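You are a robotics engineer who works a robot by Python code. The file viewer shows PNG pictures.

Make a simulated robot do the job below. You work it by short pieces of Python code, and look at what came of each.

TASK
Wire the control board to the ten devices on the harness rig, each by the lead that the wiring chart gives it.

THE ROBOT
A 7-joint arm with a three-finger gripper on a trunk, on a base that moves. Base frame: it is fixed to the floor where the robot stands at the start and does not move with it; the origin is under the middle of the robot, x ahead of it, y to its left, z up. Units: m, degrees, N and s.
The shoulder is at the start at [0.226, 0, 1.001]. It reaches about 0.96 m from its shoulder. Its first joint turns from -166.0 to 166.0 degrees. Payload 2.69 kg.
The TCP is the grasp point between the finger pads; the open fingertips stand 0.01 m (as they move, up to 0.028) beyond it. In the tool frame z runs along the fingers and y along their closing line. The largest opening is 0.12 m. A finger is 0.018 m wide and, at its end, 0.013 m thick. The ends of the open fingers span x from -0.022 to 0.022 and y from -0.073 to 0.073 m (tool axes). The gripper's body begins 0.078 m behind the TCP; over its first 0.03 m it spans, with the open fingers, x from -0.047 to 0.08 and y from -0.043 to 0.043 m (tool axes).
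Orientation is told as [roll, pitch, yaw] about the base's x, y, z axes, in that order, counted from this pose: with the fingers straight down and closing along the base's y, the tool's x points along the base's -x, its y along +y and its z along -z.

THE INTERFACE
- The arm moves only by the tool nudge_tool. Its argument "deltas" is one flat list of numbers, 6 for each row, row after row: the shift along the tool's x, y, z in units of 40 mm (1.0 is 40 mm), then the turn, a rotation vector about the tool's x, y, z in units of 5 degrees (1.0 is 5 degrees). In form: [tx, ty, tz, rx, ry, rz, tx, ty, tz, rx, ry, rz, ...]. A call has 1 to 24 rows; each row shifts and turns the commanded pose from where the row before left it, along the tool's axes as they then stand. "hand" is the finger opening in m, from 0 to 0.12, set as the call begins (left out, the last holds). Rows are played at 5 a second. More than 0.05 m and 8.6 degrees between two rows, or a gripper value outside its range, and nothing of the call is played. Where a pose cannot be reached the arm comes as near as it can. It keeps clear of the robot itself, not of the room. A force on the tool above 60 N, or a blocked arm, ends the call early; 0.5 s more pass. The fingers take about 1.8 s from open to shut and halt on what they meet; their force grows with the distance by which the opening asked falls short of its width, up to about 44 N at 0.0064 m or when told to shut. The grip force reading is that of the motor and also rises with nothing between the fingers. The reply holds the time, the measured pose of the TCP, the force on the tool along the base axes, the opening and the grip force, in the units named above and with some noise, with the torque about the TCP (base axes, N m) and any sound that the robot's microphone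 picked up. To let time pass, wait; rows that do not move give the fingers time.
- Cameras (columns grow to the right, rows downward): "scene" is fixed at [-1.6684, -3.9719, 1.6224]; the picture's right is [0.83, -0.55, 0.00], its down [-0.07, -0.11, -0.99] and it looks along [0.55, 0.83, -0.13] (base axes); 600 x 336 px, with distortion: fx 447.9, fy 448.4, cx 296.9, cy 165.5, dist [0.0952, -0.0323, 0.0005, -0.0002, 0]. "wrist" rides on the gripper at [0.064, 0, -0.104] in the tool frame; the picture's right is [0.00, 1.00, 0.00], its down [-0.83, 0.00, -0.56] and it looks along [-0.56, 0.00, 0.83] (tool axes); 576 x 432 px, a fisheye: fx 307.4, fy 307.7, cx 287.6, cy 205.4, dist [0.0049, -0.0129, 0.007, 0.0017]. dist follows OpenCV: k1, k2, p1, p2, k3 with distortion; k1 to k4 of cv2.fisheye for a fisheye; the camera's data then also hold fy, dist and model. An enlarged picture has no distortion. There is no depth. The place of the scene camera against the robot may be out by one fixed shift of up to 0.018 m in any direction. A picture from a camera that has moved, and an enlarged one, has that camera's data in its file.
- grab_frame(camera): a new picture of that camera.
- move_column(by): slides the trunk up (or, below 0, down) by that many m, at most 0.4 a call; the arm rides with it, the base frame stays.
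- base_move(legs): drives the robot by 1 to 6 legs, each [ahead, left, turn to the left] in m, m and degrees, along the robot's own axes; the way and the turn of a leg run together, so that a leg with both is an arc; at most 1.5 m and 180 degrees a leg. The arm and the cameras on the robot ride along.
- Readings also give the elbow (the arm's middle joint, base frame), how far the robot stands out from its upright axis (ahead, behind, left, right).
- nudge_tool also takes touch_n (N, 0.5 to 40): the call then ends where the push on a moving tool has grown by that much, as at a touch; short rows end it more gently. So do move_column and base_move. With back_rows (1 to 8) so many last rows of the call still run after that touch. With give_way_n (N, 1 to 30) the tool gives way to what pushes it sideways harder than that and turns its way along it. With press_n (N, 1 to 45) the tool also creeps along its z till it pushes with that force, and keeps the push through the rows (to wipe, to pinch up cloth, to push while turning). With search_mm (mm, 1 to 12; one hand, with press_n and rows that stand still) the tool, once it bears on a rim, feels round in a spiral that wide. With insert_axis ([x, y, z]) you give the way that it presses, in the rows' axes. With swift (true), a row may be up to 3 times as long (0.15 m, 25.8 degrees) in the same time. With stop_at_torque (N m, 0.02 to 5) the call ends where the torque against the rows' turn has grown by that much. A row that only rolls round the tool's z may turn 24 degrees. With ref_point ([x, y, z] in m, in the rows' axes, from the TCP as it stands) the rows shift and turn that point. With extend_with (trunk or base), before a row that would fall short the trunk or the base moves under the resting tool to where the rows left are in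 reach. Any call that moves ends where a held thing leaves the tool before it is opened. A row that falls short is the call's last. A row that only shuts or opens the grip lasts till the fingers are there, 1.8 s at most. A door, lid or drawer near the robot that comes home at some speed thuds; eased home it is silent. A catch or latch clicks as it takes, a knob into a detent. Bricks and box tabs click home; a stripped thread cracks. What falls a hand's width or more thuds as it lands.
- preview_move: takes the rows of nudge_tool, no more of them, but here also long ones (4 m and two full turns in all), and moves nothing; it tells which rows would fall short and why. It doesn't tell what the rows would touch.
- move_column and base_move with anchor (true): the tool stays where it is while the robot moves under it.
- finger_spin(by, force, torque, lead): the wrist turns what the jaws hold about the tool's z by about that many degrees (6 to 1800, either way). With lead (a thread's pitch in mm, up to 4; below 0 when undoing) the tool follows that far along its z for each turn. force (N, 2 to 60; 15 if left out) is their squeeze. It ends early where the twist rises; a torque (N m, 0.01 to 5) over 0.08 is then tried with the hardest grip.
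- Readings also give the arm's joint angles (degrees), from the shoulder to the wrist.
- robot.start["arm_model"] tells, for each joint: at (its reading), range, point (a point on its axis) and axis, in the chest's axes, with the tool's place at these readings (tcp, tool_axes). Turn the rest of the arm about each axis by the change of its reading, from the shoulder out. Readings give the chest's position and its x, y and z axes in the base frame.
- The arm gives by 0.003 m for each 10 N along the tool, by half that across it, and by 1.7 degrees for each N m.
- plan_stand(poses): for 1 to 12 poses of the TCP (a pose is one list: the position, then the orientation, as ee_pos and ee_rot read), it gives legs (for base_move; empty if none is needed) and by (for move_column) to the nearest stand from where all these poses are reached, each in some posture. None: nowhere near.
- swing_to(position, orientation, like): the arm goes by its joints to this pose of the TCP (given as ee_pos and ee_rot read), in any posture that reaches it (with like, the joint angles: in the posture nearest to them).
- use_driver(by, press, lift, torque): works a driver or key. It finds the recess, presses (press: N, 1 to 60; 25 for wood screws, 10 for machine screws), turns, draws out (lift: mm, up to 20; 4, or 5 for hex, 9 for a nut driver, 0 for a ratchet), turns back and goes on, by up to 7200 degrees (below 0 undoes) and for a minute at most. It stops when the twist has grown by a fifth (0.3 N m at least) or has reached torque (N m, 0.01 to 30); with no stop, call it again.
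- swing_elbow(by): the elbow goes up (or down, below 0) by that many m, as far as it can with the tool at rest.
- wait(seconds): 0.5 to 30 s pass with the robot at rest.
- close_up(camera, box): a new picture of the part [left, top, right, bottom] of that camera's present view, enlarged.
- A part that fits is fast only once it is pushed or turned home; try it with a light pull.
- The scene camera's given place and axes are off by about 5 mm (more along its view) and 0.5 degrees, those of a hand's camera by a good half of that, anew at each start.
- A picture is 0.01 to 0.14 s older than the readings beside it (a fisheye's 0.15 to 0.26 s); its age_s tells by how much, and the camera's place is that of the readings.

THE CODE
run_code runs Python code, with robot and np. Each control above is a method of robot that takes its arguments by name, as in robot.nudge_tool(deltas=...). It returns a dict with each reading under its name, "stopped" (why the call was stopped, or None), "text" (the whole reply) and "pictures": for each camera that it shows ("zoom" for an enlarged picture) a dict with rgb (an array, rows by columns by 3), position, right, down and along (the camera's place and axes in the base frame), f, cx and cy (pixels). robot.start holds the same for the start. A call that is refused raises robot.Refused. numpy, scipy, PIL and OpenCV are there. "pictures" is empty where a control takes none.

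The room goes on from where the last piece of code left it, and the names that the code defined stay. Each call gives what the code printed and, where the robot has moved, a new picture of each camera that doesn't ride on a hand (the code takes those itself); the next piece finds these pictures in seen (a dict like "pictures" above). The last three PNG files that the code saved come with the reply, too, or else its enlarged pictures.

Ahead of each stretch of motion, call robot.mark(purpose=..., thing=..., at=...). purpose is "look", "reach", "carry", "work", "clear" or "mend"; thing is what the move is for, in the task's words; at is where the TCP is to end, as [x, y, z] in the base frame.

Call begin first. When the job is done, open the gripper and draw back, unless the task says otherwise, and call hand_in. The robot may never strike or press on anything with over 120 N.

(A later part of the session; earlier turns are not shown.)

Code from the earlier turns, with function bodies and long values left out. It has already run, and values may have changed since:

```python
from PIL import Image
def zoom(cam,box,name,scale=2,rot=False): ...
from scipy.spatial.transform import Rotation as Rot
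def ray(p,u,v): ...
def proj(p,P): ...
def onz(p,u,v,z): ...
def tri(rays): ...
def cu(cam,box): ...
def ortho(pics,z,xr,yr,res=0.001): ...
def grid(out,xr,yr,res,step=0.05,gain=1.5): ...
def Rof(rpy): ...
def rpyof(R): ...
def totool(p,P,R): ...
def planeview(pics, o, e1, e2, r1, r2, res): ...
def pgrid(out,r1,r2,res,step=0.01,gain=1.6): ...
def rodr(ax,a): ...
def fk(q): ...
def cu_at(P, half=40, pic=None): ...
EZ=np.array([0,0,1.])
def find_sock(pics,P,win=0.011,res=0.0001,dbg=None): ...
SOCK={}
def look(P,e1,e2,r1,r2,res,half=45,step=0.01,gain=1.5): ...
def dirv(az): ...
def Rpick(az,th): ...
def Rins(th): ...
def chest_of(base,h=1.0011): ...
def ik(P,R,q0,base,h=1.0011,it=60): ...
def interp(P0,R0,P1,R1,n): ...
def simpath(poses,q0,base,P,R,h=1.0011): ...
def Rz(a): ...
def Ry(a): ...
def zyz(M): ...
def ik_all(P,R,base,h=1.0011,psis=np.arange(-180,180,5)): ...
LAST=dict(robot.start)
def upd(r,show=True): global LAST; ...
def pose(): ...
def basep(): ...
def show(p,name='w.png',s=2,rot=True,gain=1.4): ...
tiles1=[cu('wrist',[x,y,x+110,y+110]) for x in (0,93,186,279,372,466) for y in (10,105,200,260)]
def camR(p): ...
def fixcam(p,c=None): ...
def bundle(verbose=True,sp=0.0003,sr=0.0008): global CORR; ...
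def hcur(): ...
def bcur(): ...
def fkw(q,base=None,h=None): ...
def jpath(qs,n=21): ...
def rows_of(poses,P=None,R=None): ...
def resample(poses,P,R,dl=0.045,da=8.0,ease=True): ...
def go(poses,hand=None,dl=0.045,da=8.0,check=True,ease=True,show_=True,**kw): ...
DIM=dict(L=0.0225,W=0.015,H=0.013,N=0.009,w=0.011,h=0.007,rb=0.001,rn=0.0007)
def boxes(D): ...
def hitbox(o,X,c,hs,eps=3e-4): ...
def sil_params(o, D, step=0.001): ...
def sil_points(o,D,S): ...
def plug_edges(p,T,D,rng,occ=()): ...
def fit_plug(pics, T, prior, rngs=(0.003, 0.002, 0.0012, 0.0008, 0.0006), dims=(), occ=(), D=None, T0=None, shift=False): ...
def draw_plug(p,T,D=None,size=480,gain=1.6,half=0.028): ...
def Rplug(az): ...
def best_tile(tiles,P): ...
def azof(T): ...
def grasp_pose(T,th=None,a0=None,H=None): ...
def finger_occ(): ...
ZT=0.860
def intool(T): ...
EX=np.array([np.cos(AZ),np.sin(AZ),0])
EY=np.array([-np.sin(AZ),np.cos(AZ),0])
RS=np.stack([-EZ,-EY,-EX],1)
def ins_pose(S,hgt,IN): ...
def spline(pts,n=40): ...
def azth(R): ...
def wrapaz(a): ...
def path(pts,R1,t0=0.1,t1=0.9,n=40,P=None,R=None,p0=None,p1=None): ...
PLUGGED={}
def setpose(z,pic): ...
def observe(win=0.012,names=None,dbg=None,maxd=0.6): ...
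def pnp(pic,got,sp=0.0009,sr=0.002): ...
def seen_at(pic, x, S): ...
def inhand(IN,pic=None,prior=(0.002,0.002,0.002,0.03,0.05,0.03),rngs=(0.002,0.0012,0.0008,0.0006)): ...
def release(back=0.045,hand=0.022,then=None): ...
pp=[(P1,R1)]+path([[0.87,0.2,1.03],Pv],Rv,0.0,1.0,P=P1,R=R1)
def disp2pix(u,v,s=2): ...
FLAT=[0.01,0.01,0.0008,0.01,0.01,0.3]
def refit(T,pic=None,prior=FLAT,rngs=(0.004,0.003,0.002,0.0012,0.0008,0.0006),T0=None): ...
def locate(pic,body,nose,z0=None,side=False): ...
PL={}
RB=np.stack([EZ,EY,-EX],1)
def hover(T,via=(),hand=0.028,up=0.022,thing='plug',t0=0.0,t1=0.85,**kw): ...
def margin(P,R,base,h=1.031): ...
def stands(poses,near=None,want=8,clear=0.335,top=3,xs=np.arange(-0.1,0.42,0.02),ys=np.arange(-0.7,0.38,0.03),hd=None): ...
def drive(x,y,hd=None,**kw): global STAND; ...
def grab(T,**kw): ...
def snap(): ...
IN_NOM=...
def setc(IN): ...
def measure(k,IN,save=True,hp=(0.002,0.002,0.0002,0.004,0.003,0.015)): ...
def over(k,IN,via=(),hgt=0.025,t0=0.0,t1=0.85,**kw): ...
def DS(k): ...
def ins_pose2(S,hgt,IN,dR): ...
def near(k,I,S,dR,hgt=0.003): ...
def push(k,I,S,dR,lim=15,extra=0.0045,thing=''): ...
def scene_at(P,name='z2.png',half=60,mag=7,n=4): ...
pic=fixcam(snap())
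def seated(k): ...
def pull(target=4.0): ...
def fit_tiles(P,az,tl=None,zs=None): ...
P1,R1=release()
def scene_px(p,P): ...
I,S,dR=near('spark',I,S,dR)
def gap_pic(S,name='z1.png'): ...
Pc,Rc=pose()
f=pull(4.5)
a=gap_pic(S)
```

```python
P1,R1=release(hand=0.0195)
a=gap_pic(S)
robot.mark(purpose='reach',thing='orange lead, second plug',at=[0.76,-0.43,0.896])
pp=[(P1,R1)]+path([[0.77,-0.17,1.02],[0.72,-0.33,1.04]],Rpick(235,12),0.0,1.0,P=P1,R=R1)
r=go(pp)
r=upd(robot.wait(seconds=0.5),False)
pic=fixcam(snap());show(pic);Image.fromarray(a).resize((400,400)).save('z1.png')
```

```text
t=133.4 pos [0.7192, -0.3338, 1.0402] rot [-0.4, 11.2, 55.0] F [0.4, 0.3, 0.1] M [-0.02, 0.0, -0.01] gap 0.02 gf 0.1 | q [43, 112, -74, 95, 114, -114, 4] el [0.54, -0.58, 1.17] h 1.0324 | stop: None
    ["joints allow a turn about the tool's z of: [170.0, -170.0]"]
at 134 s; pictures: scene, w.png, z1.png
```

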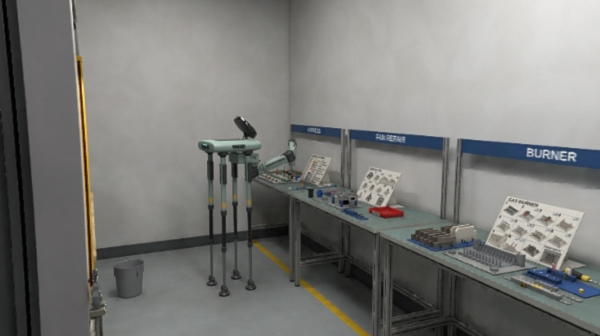

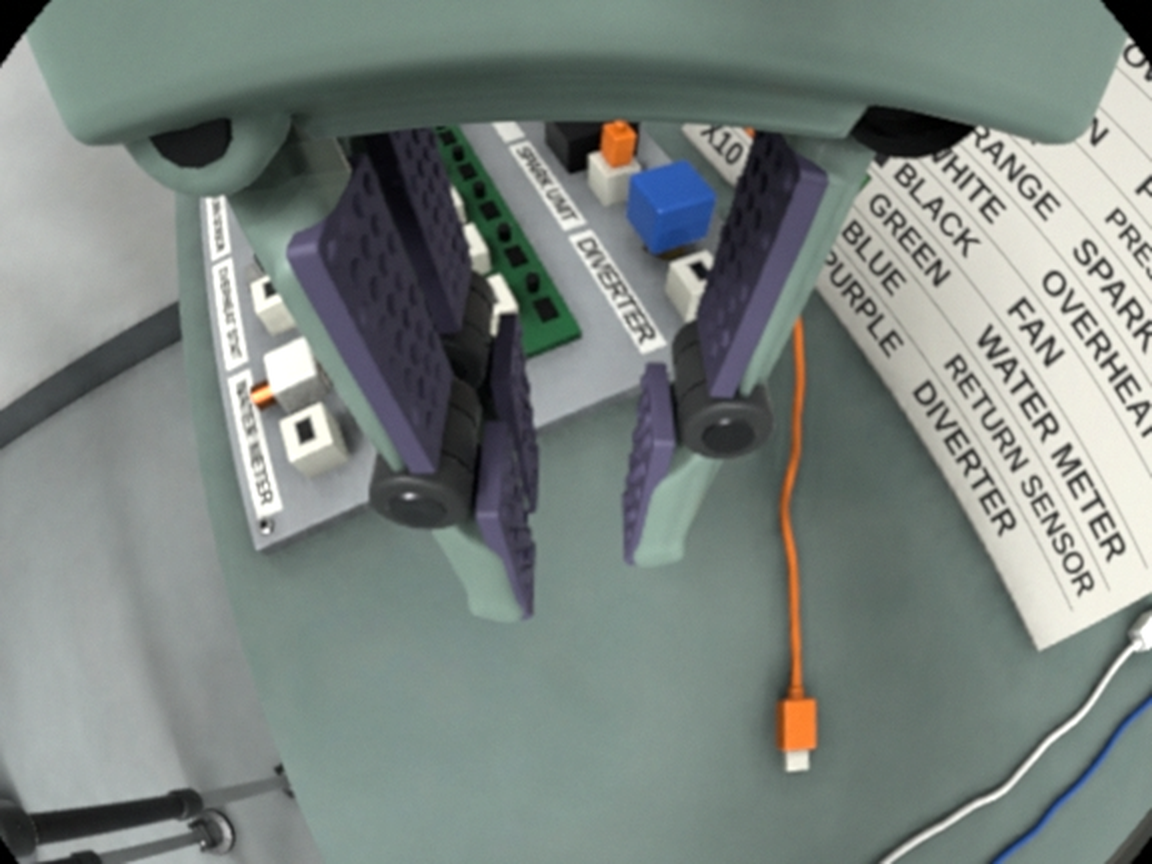

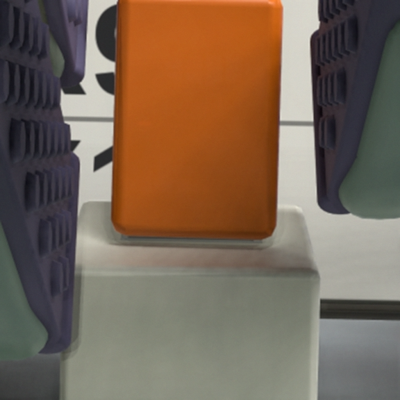

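```python
def seat_check(k,pic=None):
    pic=pic or fixcam(snap());S=SOCK[k]
    zb=setpose(cu_at(S+0.003*EZ,float(np.clip(307*0.035/np.linalg.norm(S-pic['position']),25,65)),pic),pic)
    occ=finger_occ()
    Tb,d,info=fit_plug([zb],(S,RB),[0.0015]*3+[0.003]*3,rngs=(0.003,0.002,0.001,0.0007,0.0005),D=DS(k),occ=occ+[(S,RS,(-0.015,0,0),(0.015,0.009,0.0075))])
    D=dict(DIM,N=-0.0016,w=0.002,h=0.002,rn=0.0001)
    Tp,d,info2=fit_plug([zb],(Tb[0],RS),[0.002,0.0004,0.0004,0.02,0.02,0.02],rngs=(0.002,0.001,0.0007,0.0005),D=D,occ=occ)
    print(k,'plug-block mm',(np.array([EX,EY,EZ])@(Tp[0]-Tb[0])*1e3).round(2),'tilt',np.degrees(Rot.from_matrix(RS.T@Tp[1]).as_rotvec()).round(1),info['inl'],info2['inl'])
    return draw_plug(zb,Tp,D,size=360,half=0.032)
a=seat_check('spark',pic)
T,z,info=locate(pic,(797,725),(797,760))
Image.fromarray(np.hstack([a,draw_plug(z,T,size=360)])).save('z0.png')
Pg,Rg=grasp_pose(T);print(margin(Pg,Rg,bcur()),margin(Pg+[0,0,0.06],Rg,bcur()))
```

```text
spark plug-block mm [ 0.29 -0.32  0.91] tilt [-2.4 -3.  -1.4] 0.99 0.96
plug [ 0.7605 -0.4515  0.8667] az -126.8 tilt [-0.   0.2] {'n': 115, 'med': 0.034, 'inl': 1.0}
(np.float64(5.641265261851018), np.float64(0.5986507894971662)) (np.float64(1.5086394834768981), np.float64(0.6067065093596641))
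at 134 s; pictures: z0.png
```

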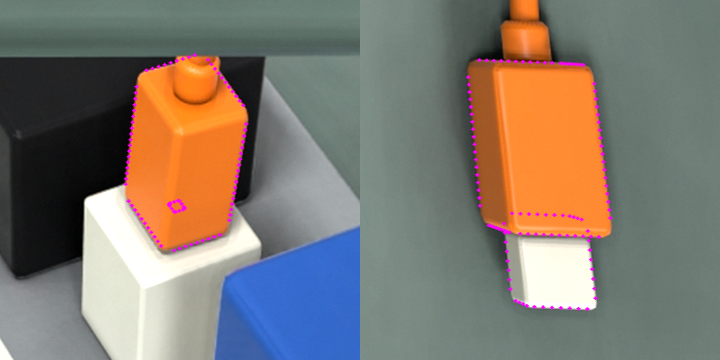

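```python
T=hover(T,thing='orange lead, second plug',t0=0.1,t1=1.0)
```

```text
t=135.5 pos [0.7779, -0.4254, 0.9198] rot [-0.1, 38.3, 53.3] F [0.1, -0.6, 0.0] M [0.01, -0.06, 0.01] gap 0.0282 gf 0.0 | q [31, 113, -108, 78, 108, -116, -13] el [0.58, -0.52, 1.17] h 1.034 | stop: None
    ["joints allow a turn about the tool's z of: [190.0, -160.0]"]
plug [ 0.7596 -0.4516  0.8663] az -126.6 tilt [-0.   0.3] {'n': 112, 'med': 0.026, 'inl': 0.99}
at 136 s; pictures: scene, z0.png
```

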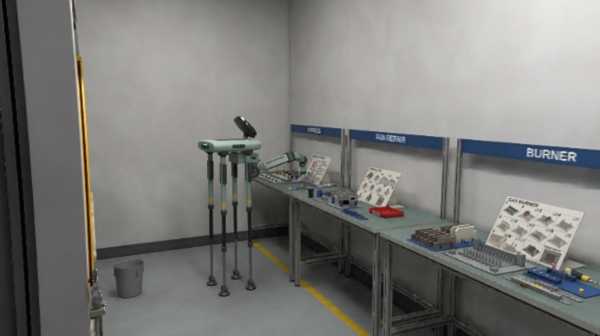

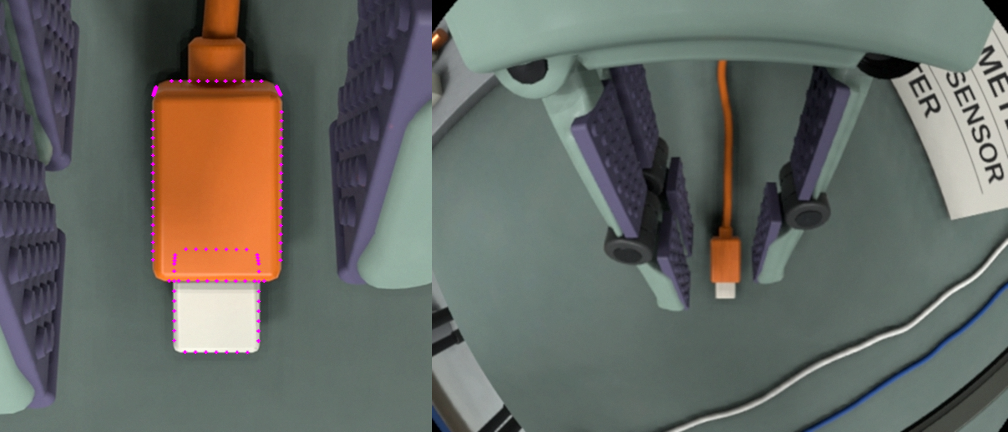

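```python
def grab(T,**kw):
    Pg,Rg=grasp_pose(T,**kw);Pg=Pg-0.0009*Rg[:,1];Pc,Rc=pose()
    ps=interp(Pc,Rc,Pg+[0,0,0.004],Rg,3)+interp(Pg+[0,0,0.004],Rg,Pg-[0,0,0.006],Rg,11)
    r=upd(robot.nudge_tool(deltas=rows_of(ps),touch_n=2.5),False)
    dz=r['ee_pos'][2]-Pg[2];print('touch dz %.1f'%(dz*1e3),(r['stopped'] or 'NO TOUCH')[:20])
    if dz>0.003 or not r['stopped']:
        show(snap(),'z0.png',1.5);raise RuntimeError('touch is off')
    r=upd(robot.nudge_tool(deltas=[0.]*18,hand=0.0))
    pic=fixcam(snap());T4,z,info=refit(T,pic,prior=[0.003,0.003,0.001,0.02,0.01,0.1],rngs=(0.003,0.002,0.0012,0.0008,0.0006))
    I=intool(T4);print('in hand a,b,c',(I[0]@IN_NOM[1]*1e3).round(2),'rot',np.degrees(Rot.from_matrix(IN_NOM[1].T@I[1]).as_rotvec()).round(1))
    Image.fromarray(draw_plug(z,T4,size=300)).save('z2.png')
    assert 0.014<r['finger_gap']<0.0175
    return setc((I[0],IN_NOM[1]))
def push(k,I,S,dR,lim=16,extra=0.009,thing=''):
    Pc,Rc=pose();P1,R1=ins_pose2(S,0.0015,I,dR);P2=P1-(0.0115+extra)*EZ
    robot.mark(purpose='work',thing=thing or 'plug into '+k,at=(P1-0.0115*EZ).tolist())
    r=upd(robot.nudge_tool(deltas=rows_of(interp(Pc,Rc,P1,R1,2)+interp(P1,R1,P2,R1,15))+[0.]*12,touch_n=lim))
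    print('tip depth mm %.1f'%((P1[2]-0.0015-r['ee_pos'][2])*1e3))
    Image.fromarray(gap_pic(S)).resize((400,400)).save('z1.png')
    return 'snap' in r['text']
IN=grab(T)
robot.mark(purpose='carry',thing='orange lead to X5',at=ins_pose(SOCK['X5'],-0.01,IN)[0].tolist())
Pc,Rc=pose()
I,S,dR=over('X5',IN,via=[Pc+[0,0.005,0.05],[0.73,-0.3,1.02],[0.73,-0.1,1.02]],t0=0.03,t1=0.75)
```

```text
touch dz -0.1 stopped in row 10: t
t=140.1 pos [0.7754, -0.4285, 0.896] rot [0.0, 37.7, 53.2] F [1.0, -0.8, 0.6] M [-0.03, 0.02, 0.0] gap 0.0159 gf 43.9 | q [32, 111, -109, 80, 107, -114, -12] el [0.58, -0.52, 1.15] h 1.034 | stop: None
    ['mean force: [0.18, -0.04, 0.26]', "joints allow a turn about the tool's z of: [190.0, -160.0]"]
plug [ 0.7585 -0.4497  0.8672] az -126.9 tilt [-0.   1.2] {'n': 79, 'med': 0.034, 'inl': 0.99}
in hand a,b,c [ 27.25  -0.83 -28.65] rot [ 1.2 -0.3 -0.1]
t=144.7 pos [0.7724, 0.0246, 0.9583] rot [-0.1, -51.9, -9.2] F [0.4, 0.9, -0.1] M [-0.01, 0.02, -0.03] gap 0.0159 gf 43.6 | q [-6, 108, -96, 95, 58, -99, 107] el [0.61, -0.3, 1.14] h 1.034 | stop: None
    ["joints allow a turn about the tool's z of: [80.0, -280.0]"]
in hand [ 3.69  0.86 39.65] rot [0.1 0.  0.2] {'n': 79, 'med': 0.075, 'inl': 0.91}
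pnp ['X1', 'X2', 'X4', 'X5', 'X6', 'X7', 'fan', 'X8', 'X9', 'div'] [0.04 0.03 0.18 0.09 0.08 0.13 0.08 0.1  0.16 0.01] | block-pnp [ 0.19 -0.03 -0.45] 87 1.0 | tip-pnp [ 1.55 -0.82 20.49]
at 145 s; pictures: scene, z2.png, z0.png
```

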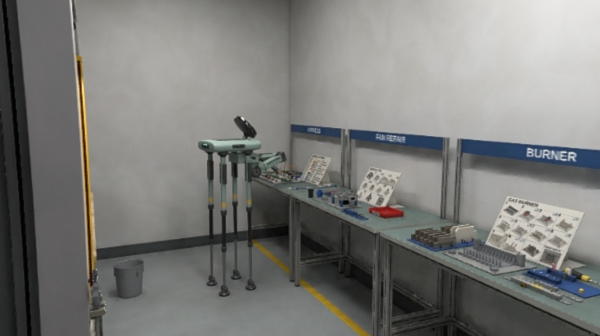

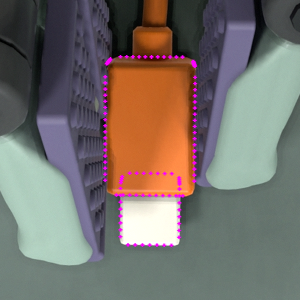

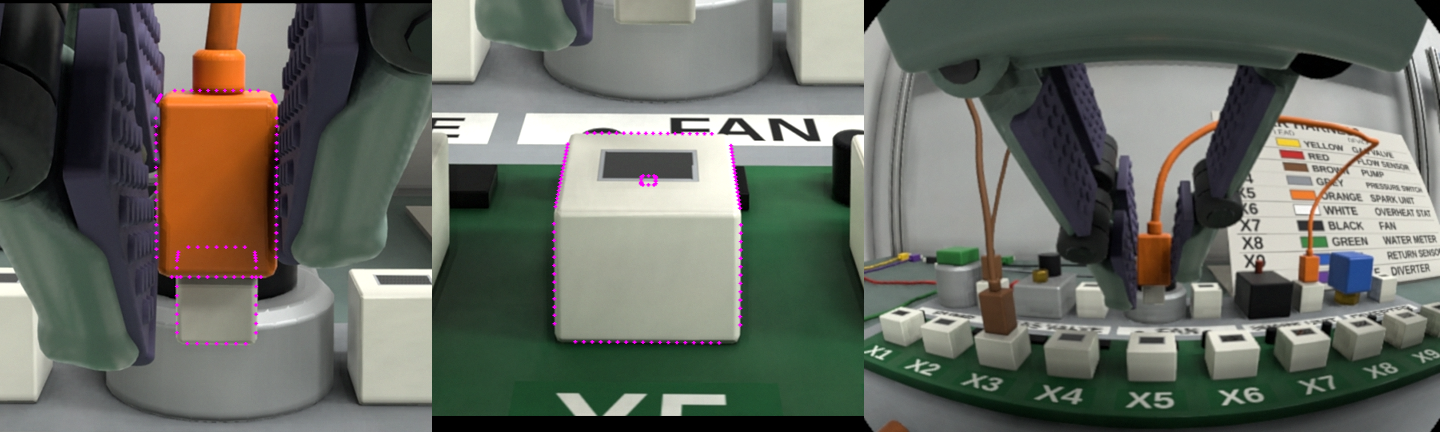

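```python
A0=-0.0288
a=seat_check('X3');b=seat_check('pump');c=seat_check('spark')
Image.fromarray(np.hstack([a,b,c])).save('z2.png')
I,S,dR=near('X5',I,S,dR)
ok=push('X5',I,S,dR,thing='orange plug into X5');print(ok)
```

```text
X3 plug-block mm [-0.05  0.02 -0.13] tilt [0. 1. 1.] 1.0 0.77
pump plug-block mm [ 0.09 -0.02  1.51] tilt [-0.   0.1 -0.1] 0.68 0.84
spark plug-block mm [ 0.26 -0.11  0.16] tilt [ 0.6 -2.   0.6] 0.68 1.0
in hand [ 3.69  0.97 39.61] rot [ 0.1 -0.  -0.1] {'n': 79, 'med': 0.048, 'inl': 0.9}
pnp ['X1', 'X2', 'X6', 'X7', 'X8', 'X9'] [0.04 0.02 0.05 0.16 0.15 0.03] | block-pnp [ 0.26  0.01 -0.51] 74 1.0 | tip-pnp [-0.67 -1.08  5.68]
t=151.6 pos [0.7707, 0.0249, 0.9264] rot [0.4, -53.4, -10.1] F [2.9, 0.6, 15.3] M [-0.08, -0.42, 0.04] gap 0.0159 gf 43.1 | q [-7, 105, -99, 96, 54, -99, 110] el [0.61, -0.3, 1.12] h 1.0347 | stop: None
    ['mean force: [1.85, 1.39, 14.76]', "joints allow a turn about the tool's z of: [80.0, -290.0]", 'heard: snap']
tip depth mm 11.7
True
at 152 s; pictures: scene, z2.png, z0.png, z1.png
```

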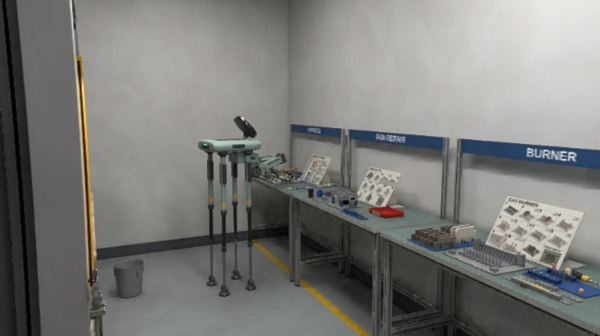

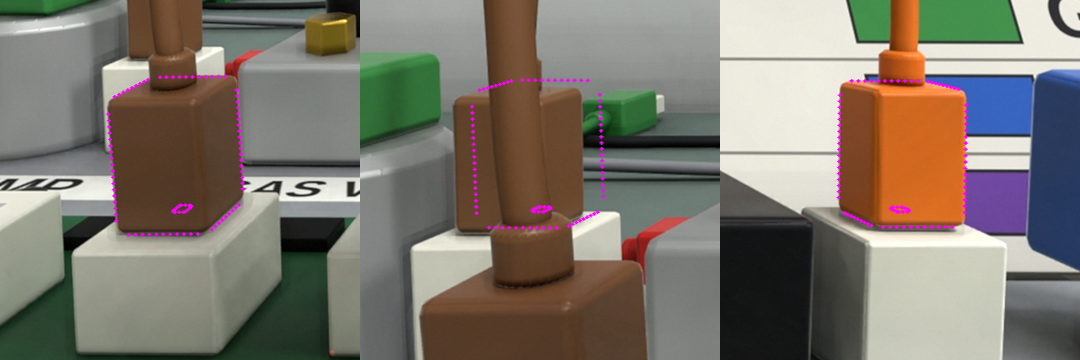

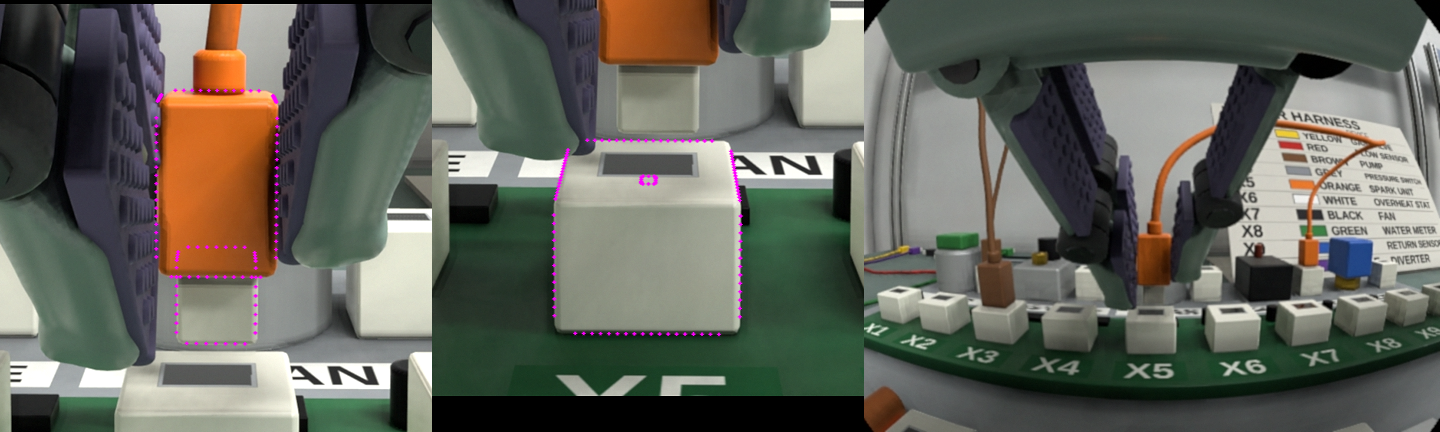

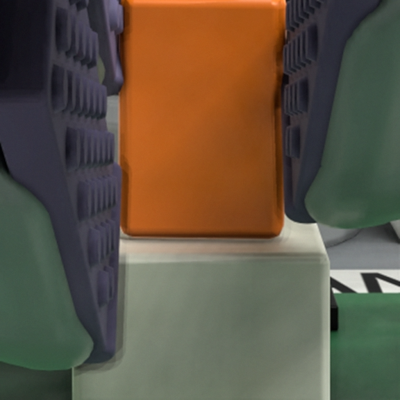

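```python
def pull(target=4.0):
    f=LAST.get('mean force',LAST['wrist_force'])[2]
    for i in range(2):
        P,R=pose();d=min(0.011,(f+target)*(0.00052 if f>8 else 0.00038))
        r=upd(robot.nudge_tool(deltas=rows_of(interp(P,R,P+d*EZ,R,3))+[0.]*18),False)
        f=r['mean force'][2];print('pull %.1f N after %.1f mm'%(-f,d*1e3),[l for l in r['text'].split('\n') if 'heard' in l])
        if f<-2.5:break
    return -f
PLUGGED['X5']='orange'
f=pull();assert f>2
YS=np.arange(-0.7,0.52,0.03)
Pg,Rg=grasp_pose(PL['redR'])
for nr in((0.25,0.25,0),(0.3,0.4,0)): print(stands([(Pg,Rg),(Pg+[0,0,0.08],Rg)],near=nr,want=5,ys=YS))
P1,R1=release()
robot.mark(purpose='reach',thing='red lead, first plug',at=Pg.tolist())
r=go([(P1,R1)]+path([[0.70,0.04,1.0],[0.67,0.02,1.05]],Rpick(185,-20),0.0,1.0,P=P1,R=R1))
show(snap(),s=1.5)
p=zoom('scene',[255,150,325,189],'z1.png',1.5)
```

```text
pull 1.6 N after 9.8 mm []
pull 6.2 N after 0.9 mm []
[(np.float64(0.22), np.float64(0.26), np.float64(0.03), [[10.36, 0.62], [5.01, 0.63]]), (np.float64(0.24), np.float64(0.29), np.float64(0.04), [[11.42, 0.6], [5.97, 0.61]]), (np.float64(0.22), np.float64(0.29), np.float64(0.05), [[11.56, 0.62], [6.32, 0.63]])]
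[(np.float64(0.28), np.float64(0.41), np.float64(0.02), [[9.81, 0.57], [5.0, 0.58]]), (np.float64(0.3), np.float64(0.44), np.float64(0.04), [[10.95, 0.55], [6.36, 0.57]]), (np.float64(0.26), np.float64(0.41), np.float64(0.04), [[10.8, 0.59], [5.44, 0.6]])]
t=157.5 pos [0.664, 0.0237, 1.0492] rot [-0.1, -21.0, 5.5] F [0.2, -0.3, 0.8] M [-0.01, 0.03, -0.01] gap 0.0223 gf 0.1 | q [-3, 108, -72, 92, 87, -107, 88] el [0.61, -0.33, 1.16] h 1.0349 | stop: None
    ["joints allow a turn about the tool's z of: [80.0, -260.0]"]
at 157 s; pictures: scene, w.png, z1.png
```

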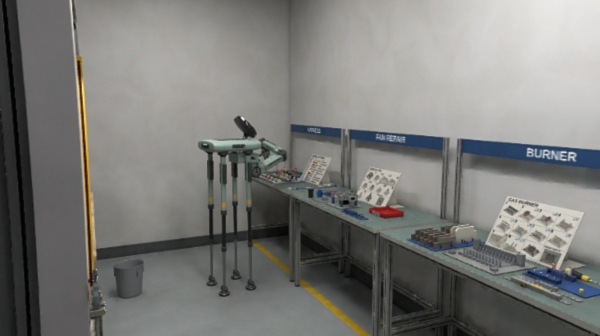

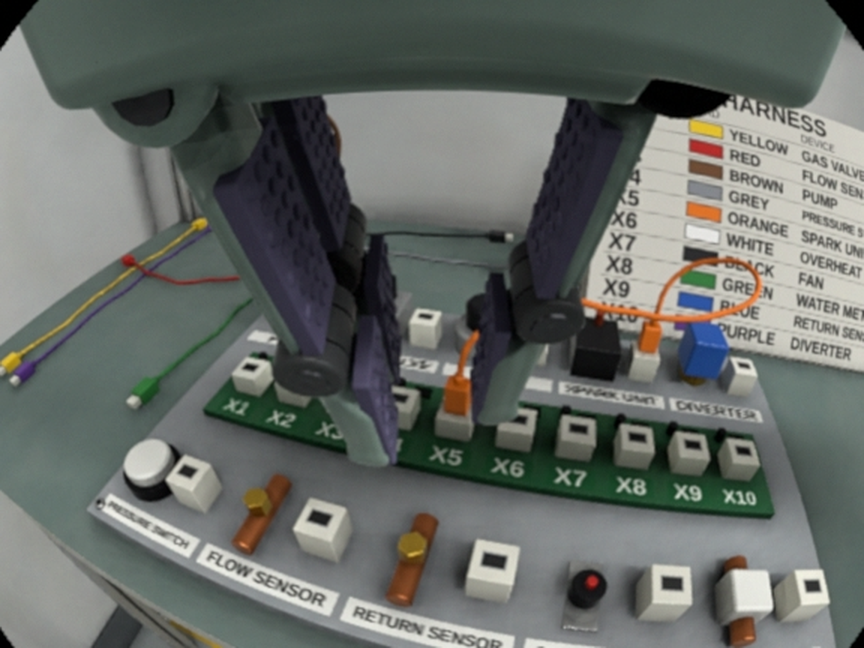

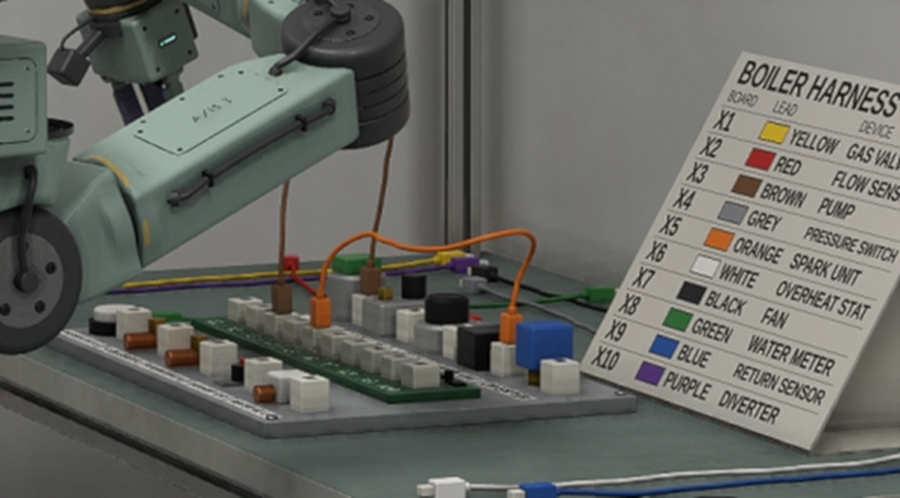

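```python
b=bcur();drive(b[0]+0.17,b[1]+0.34)
drive(0.24,0.27,anchor=True)
print(bcur())
r=upd(robot.wait(seconds=0.5),False)
pic=fixcam(snap());show(pic,s=1.5)
T,z,info=refit(PL['redR'],pic)
```

```text
t=160.9 pos [0.8366, 0.3626, 1.0478] rot [-0.3, -20.9, 5.2] F [-0.7, 0.5, -0.3] M [0.0, -0.02, 0.0] gap 0.0223 gf 0.1 | q [-3, 108, -72, 92, 87, -107, 88] el [0.78, 0.01, 1.16] h 1.0358 | stop: None
t=167.3 pos [0.838, 0.3543, 1.0496] rot [-0.3, -20.9, 5.5] F [1.0, 0.1, -1.3] M [0.02, 0.0, 0.0] gap 0.0223 gf 0.1 | q [44, 95, -50, 128, 98, -115, 78] el [0.74, 0.04, 1.09] h 1.0356 | stop: None
[0.24   0.2617 0.0917]
plug [1.0349 0.1367 0.8654] az -96.6 tilt [0.  0.4] {'n': 71, 'med': 0.033, 'inl': 0.92}
at 168 s; pictures: scene, w.png
```

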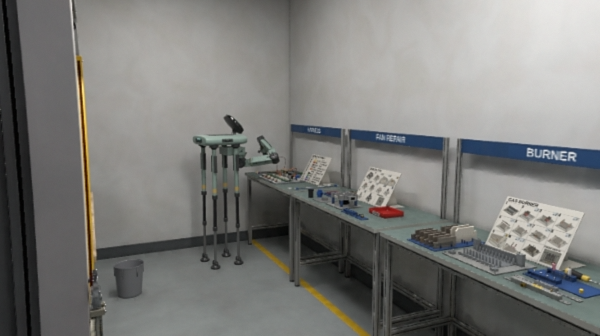

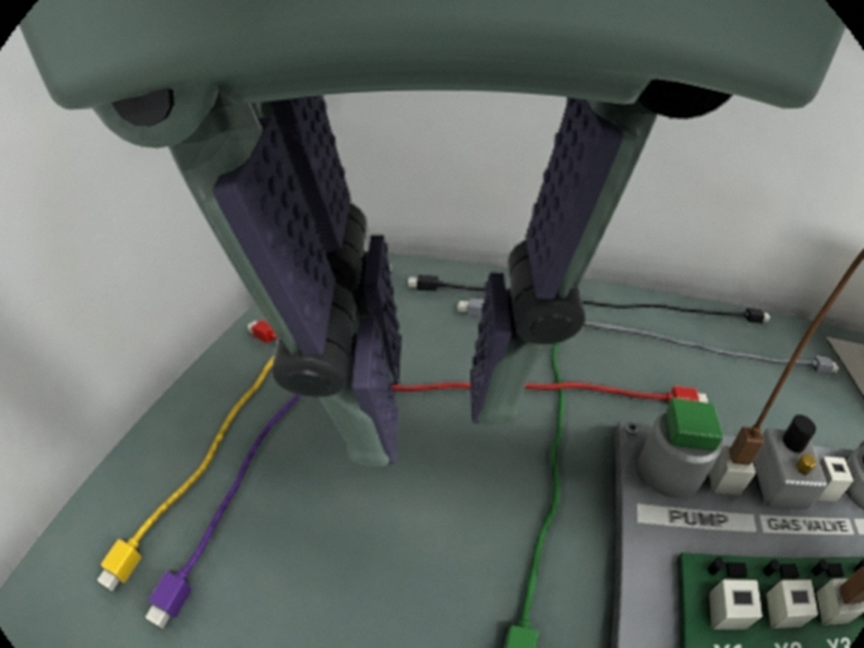

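```python
T=hover(T,via=[[0.98,0.31,1.03]],thing='red lead, first plug',t0=0.0,t1=0.95)
p=zoom('scene',[245,145,315,184],'z1.png',1.5)
```

```text
t=171.1 pos [1.0343, 0.167, 0.9115] rot [-0.2, 38.1, 83.4] F [-0.4, 0.2, -0.3] M [0.0, -0.01, 0.0] gap 0.0281 gf 0.0 | q [35, 109, -103, 82, 86, -109, -43] el [0.77, 0.09, 1.15] h 1.0337 | stop: None
    ["joints allow a turn about the tool's z of: [210.0, -130.0]"]
plug [1.041  0.1376 0.8654] az -100.2 tilt [0.1 0.4] {'n': 51, 'med': 0.133, 'inl': 0.75}
at 172 s; pictures: scene, z0.png, z1.png
```

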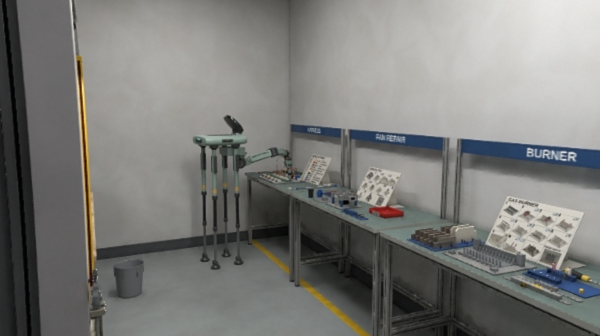

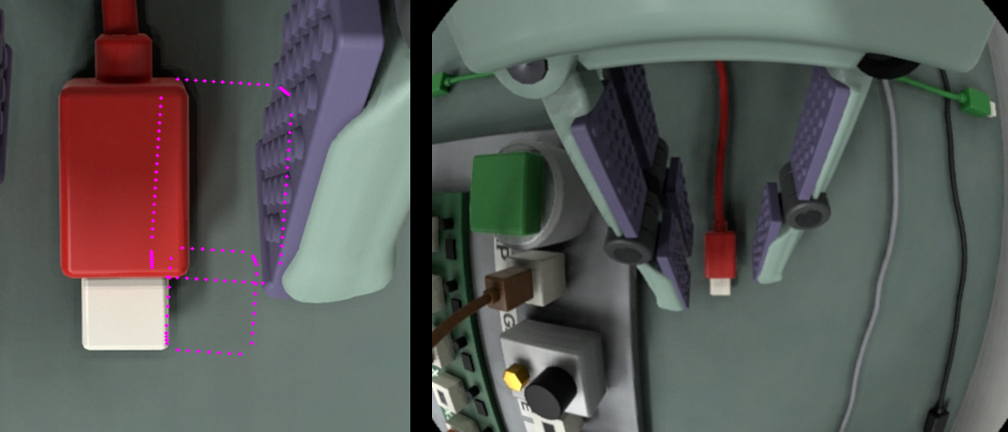

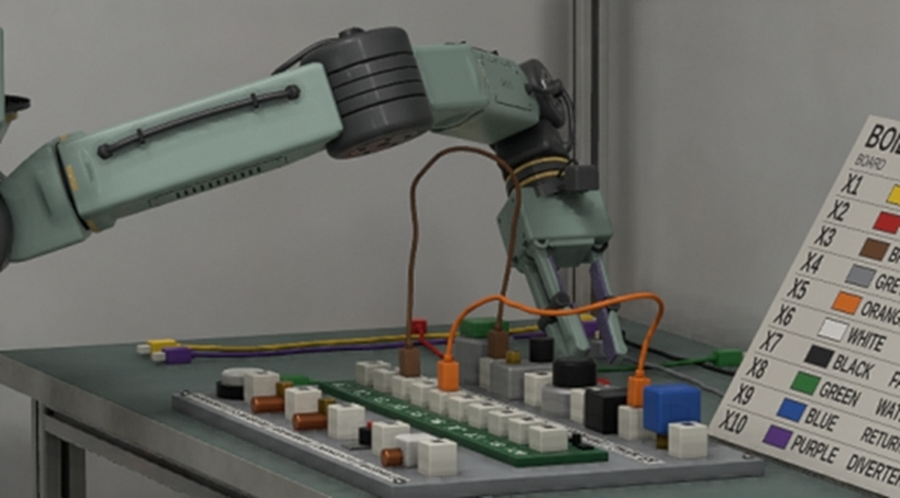

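```python
def refit(T,pic=None,prior=FLAT,rngs=(0.004,0.003,0.002,0.0012,0.0008,0.0006),T0=None,multi=True):
    pic=pic or fixcam(snap());c=T[0]-0.007*T[1][:,0]
    z=setpose(cu_at(c,float(np.clip(307*0.034/np.linalg.norm(c-pic['position']),25,70)),pic),pic);occ=finger_occ()
    best=None
    for da,db in [(0,0)]+([(0,0.006),(0,-0.006),(0.006,0),(-0.006,0),(0,0.012),(0,-0.012)] if multi and prior[0]>0.005 else []):
        Ts=(T[0]+da*T[1][:,0]+db*np.cross(EZ,T[1][:,0]),T[1])
        try: Tn,d,info=fit_plug([z],Ts,prior,rngs=rngs,occ=occ,T0=T0)
        except Exception as e: continue
        sc=info['n']*info['inl']**2
        if best is None or sc>best[0]: best=(sc,Tn,info)
        if info['inl']>0.93 and info['n']>90:break
    _,T,info=best
    print('plug',T[0],'az %.1f'%azof(T),'tilt',np.degrees(np.arcsin(T[1][2,:2])).round(1),{k:info[k] for k in('n','med','inl')})
    return T,z,info
T,z,info=refit(PL['redR'])
Image.fromarray(draw_plug(z,T,size=300)).save('z0.png')
assert info['inl']>0.9 and info['n']>90
IN=grab(T)
```

```text
plug [1.0297 0.1393 0.8657] az -96.3 tilt [0.  0.3] {'n': 112, 'med': 0.043, 'inl': 1.0}
touch dz 0.3 stopped in row 14: t
t=176.2 pos [1.0363, 0.1691, 0.8959] rot [0.1, 37.9, 83.8] F [-0.8, 0.0, 0.3] M [0.01, 0.02, -0.01] gap 0.0163 gf 43.9 | q [35, 108, -104, 82, 85, -109, -42] el [0.77, 0.09, 1.13] h 1.0337 | stop: None
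    ['mean force: [0.11, -0.14, 0.22]', "joints allow a turn about the tool's z of: [210.0, -130.0]"]
plug [1.0322 0.1404 0.867 ] az -96.1 tilt [-0.   0.7] {'n': 79, 'med': 0.038, 'inl': 0.96}
in hand a,b,c [ 29.05  -0.89 -28.81] rot [ 0.8 -0.1  0.2]
at 176 s; pictures: scene, z0.png, z2.png
```

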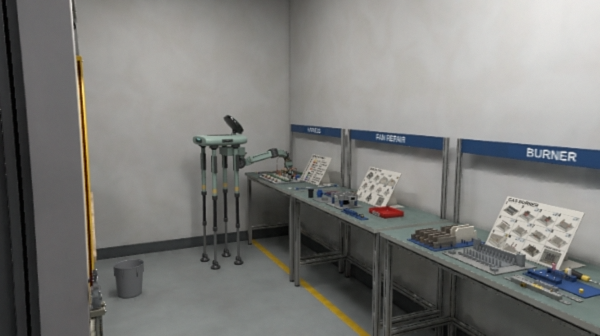

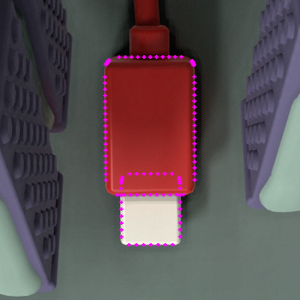

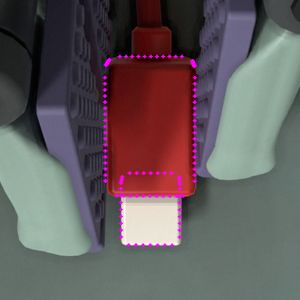

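```python
robot.mark(purpose='carry',thing='red lead to X2',at=ins_pose(SOCK['X2'],-0.01,IN)[0].tolist())
for b in[(0.06,0.34,0),(0.03,0.34,0),(0.03,0.3,0)]:print(b,margin(*ins_pose(SOCK['X2'],-0.01,IN),b),margin(*ins_pose(SOCK['X2'],0.05,IN),b),margin(*ins_pose(SOCK['flow'],-0.01,IN),b))
Pc,Rc=pose()
r=go(path([Pc+[0,0.005,0.045],[1.02,0.24,0.99]],Rpick(235,8),0.05,1.0),dl=0.035)
drive(0.04,0.33)
I,S,dR=over('X2',IN,via=[[0.79,0.23,1.0]],t0=0.0,t1=0.8)
p=zoom('scene',[245,145,315,184],'z1.png',1.5)
```

```text
(0.06, 0.34, 0) (np.float64(15.994734083452983), np.float64(0.3627936378157831)) (np.float64(18.18309086255823), np.float64(0.3746797991658656)) (np.float64(4.746183678301378), np.float64(0.2997049669286037))
(0.03, 0.34, 0) (np.float64(20.982446541821076), np.float64(0.38968485505939515)) (np.float64(23.07963140016257), np.float64(0.40077426879232847)) (np.float64(8.455292149930727), np.float64(0.3208571408334567))
(0.03, 0.3, 0) (np.float64(18.22990237165243), np.float64(0.37493258069974345)) (np.float64(20.374489750924695), np.float64(0.38644555675222014)) (np.float64(4.011484635357277), np.float64(0.2954771871559177))
t=178.0 pos [1.0182, 0.2411, 0.9886] rot [-0.2, 8.3, 54.8] F [0.2, -0.4, -0.1] M [-0.02, 0.0, 0.0] gap 0.0163 gf 43.5 | q [41, 109, -84, 79, 105, -107, -15] el [0.75, 0.07, 1.15] h 1.0334 | stop: None
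    ["joints allow a turn about the tool's z of: [190.0, -150.0]"]
t=181.2 pos [0.8263, 0.3097, 0.9879] rot [-0.2, 8.2, 55.0] F [-0.5, 0.3, -0.3] M [0.02, 0.01, 0.03] gap 0.0003 gf 35.1 | q [41, 109, -84, 78, 105, -107, -15] el [0.55, 0.14, 1.15] h 1.0339 | stop: stopped in leg 1: the held thing left the tool; the commanded pose is now the measured one
    ['heard: thud', 'stopped in leg 1: the held thing left the tool; the commanded pose is now the measured one']
t=184.2 pos [0.7928, 0.15, 0.9653] rot [0.0, -52.1, -9.3] F [-0.3, 0.0, 0.5] M [0.0, -0.01, -0.01] gap 0.0003 gf 35.5 | q [89, 92, -78, 129, 58, -65, 57] el [0.32, -0.02, 1.06] h 1.0352 | stop: None
    ["joints allow a turn about the tool's z of: [180.0, -70.0]"]
in hand [ 4.9   2.47 40.63] rot [ 0. -0.  0.] {'n': 12, 'med': 0.008, 'inl': 0.92}
pnp ['X1', 'X2', 'X4', 'X6', 'fan'] [0.01 0.02 0.05 0.02 0.01] | block-pnp [ 0.16 -0.06 -0.38] 87 1.0 | tip-pnp [ 1.22  1.38 26.09]
at 185 s; pictures: scene, z0.png, z1.png
```

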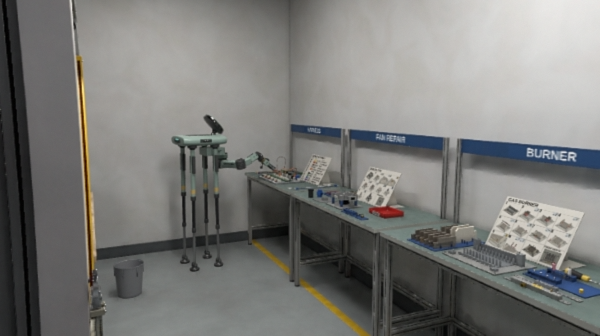

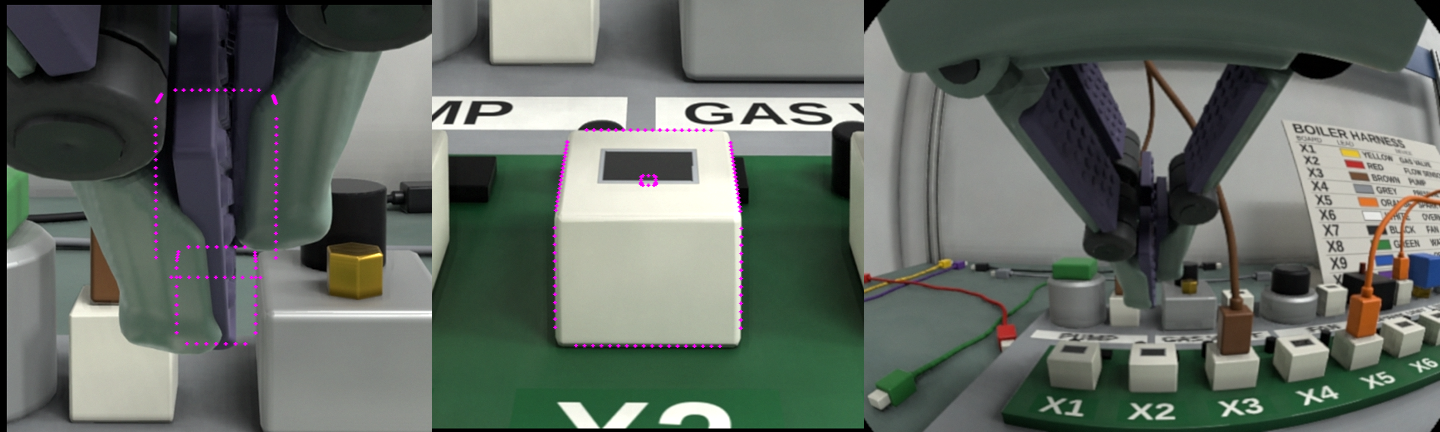

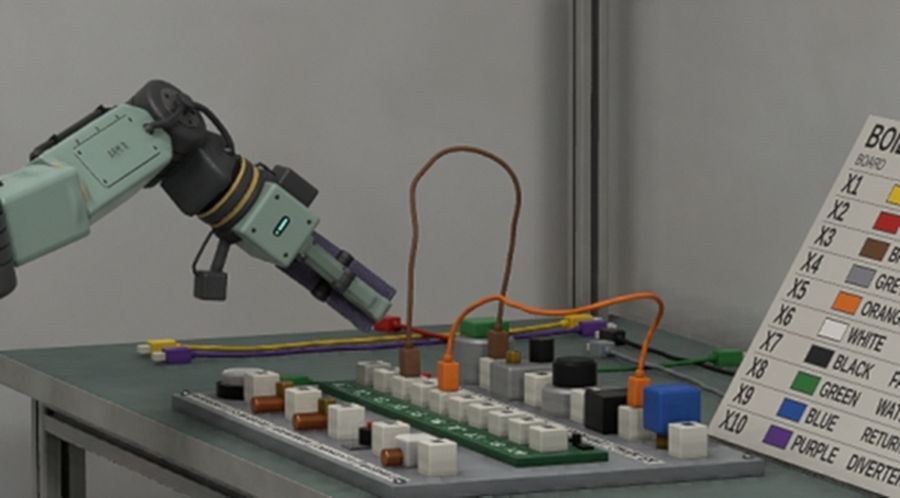

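```python
HOLD=[False]
_upd=upd
def upd(r,show=True):
    _upd(r,show or bool(r['stopped'] and 'left the tool' in r['stopped']))
    if HOLD[0] and r['finger_gap']<0.012: HOLD[0]=False;raise RuntimeError('plug lost')
    return r
pic=fixcam(snap())
z=setpose(cu('wrist',[400,40,576,160]),pic);show(z,'z0.png',1.6)
T,z,info=locate(pic,(2*(1008-864),2*333),(2*(1008-864),2*345))
Image.fromarray(draw_plug(z,T,size=400)).save('z1.png')
```

```text
plug [0.9044 0.2527 0.8666] az -160.7 tilt [ 0.1 -0.1] {'n': 96, 'med': 0.026, 'inl': 0.98}
at 185 s; pictures: z0.png, z1.png
```

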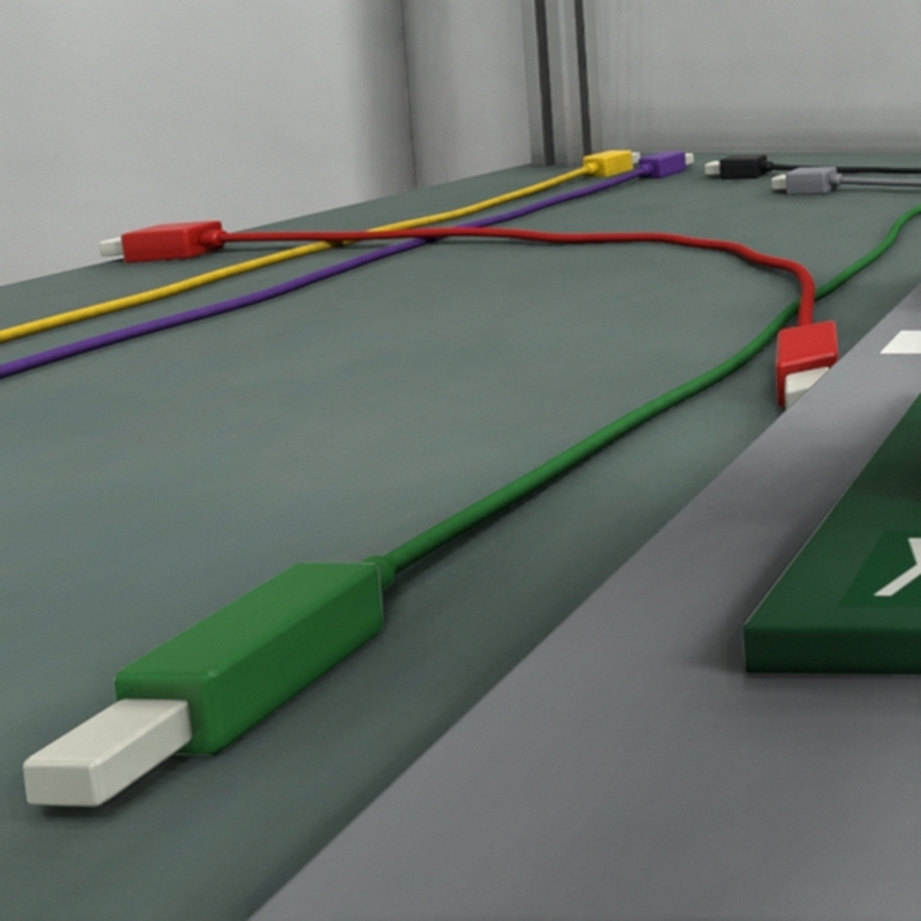

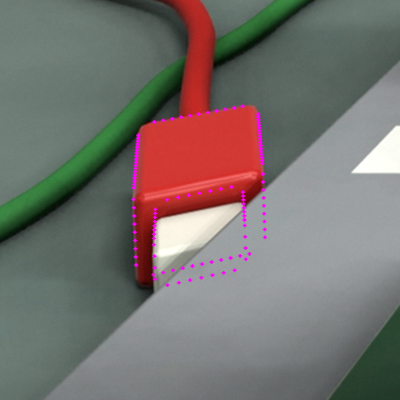

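```python
PL['redR']=T
z=setpose(cu_at(T[0],70,pic),pic)
a=dirv(azof(T));yt=-np.cross(EZ,a)
r1=(-0.05,0.05);r2=(-0.08,0.05)
im=pgrid(planeview([z],[T[0][0],T[0][1],ZT+0.002],-yt,a,r1,r2,0.0002),r1,r2,0.0002)
im2=pgrid(planeview([z],[T[0][0],T[0][1],0.874],-yt,a,r1,r2,0.0002),r1,r2,0.0002)
im3=pgrid(planeview([fixcam(t) for t in tiles1],[T[0][0],T[0][1],ZT+0.002],-yt,a,r1,r2,0.0002),r1,r2,0.0002)
Image.fromarray(np.hstack([im,im2,im3])).save('z0.png')
Pg,Rg=grasp_pose(T)
print(stands([(Pg,Rg),(Pg+[0,0,0.06],Rg)],want=1,ys=YS))
print(stands([(Pg,Rg),(Pg+[0,0,0.06],Rg)],want=4,ys=YS))
```

```text
[(np.float64(0.18), np.float64(0.32), np.float64(0.13), [[4.55, 0.66], [1.4, 0.67]]), (np.float64(0.18), np.float64(0.35), np.float64(0.13), [[4.46, 0.67], [1.51, 0.67]]), (np.float64(0.18), np.float64(0.29), np.float64(0.14), [[4.52, 0.66], [1.27, 0.67]])]
[]
at 185 s; pictures: z0.png
```

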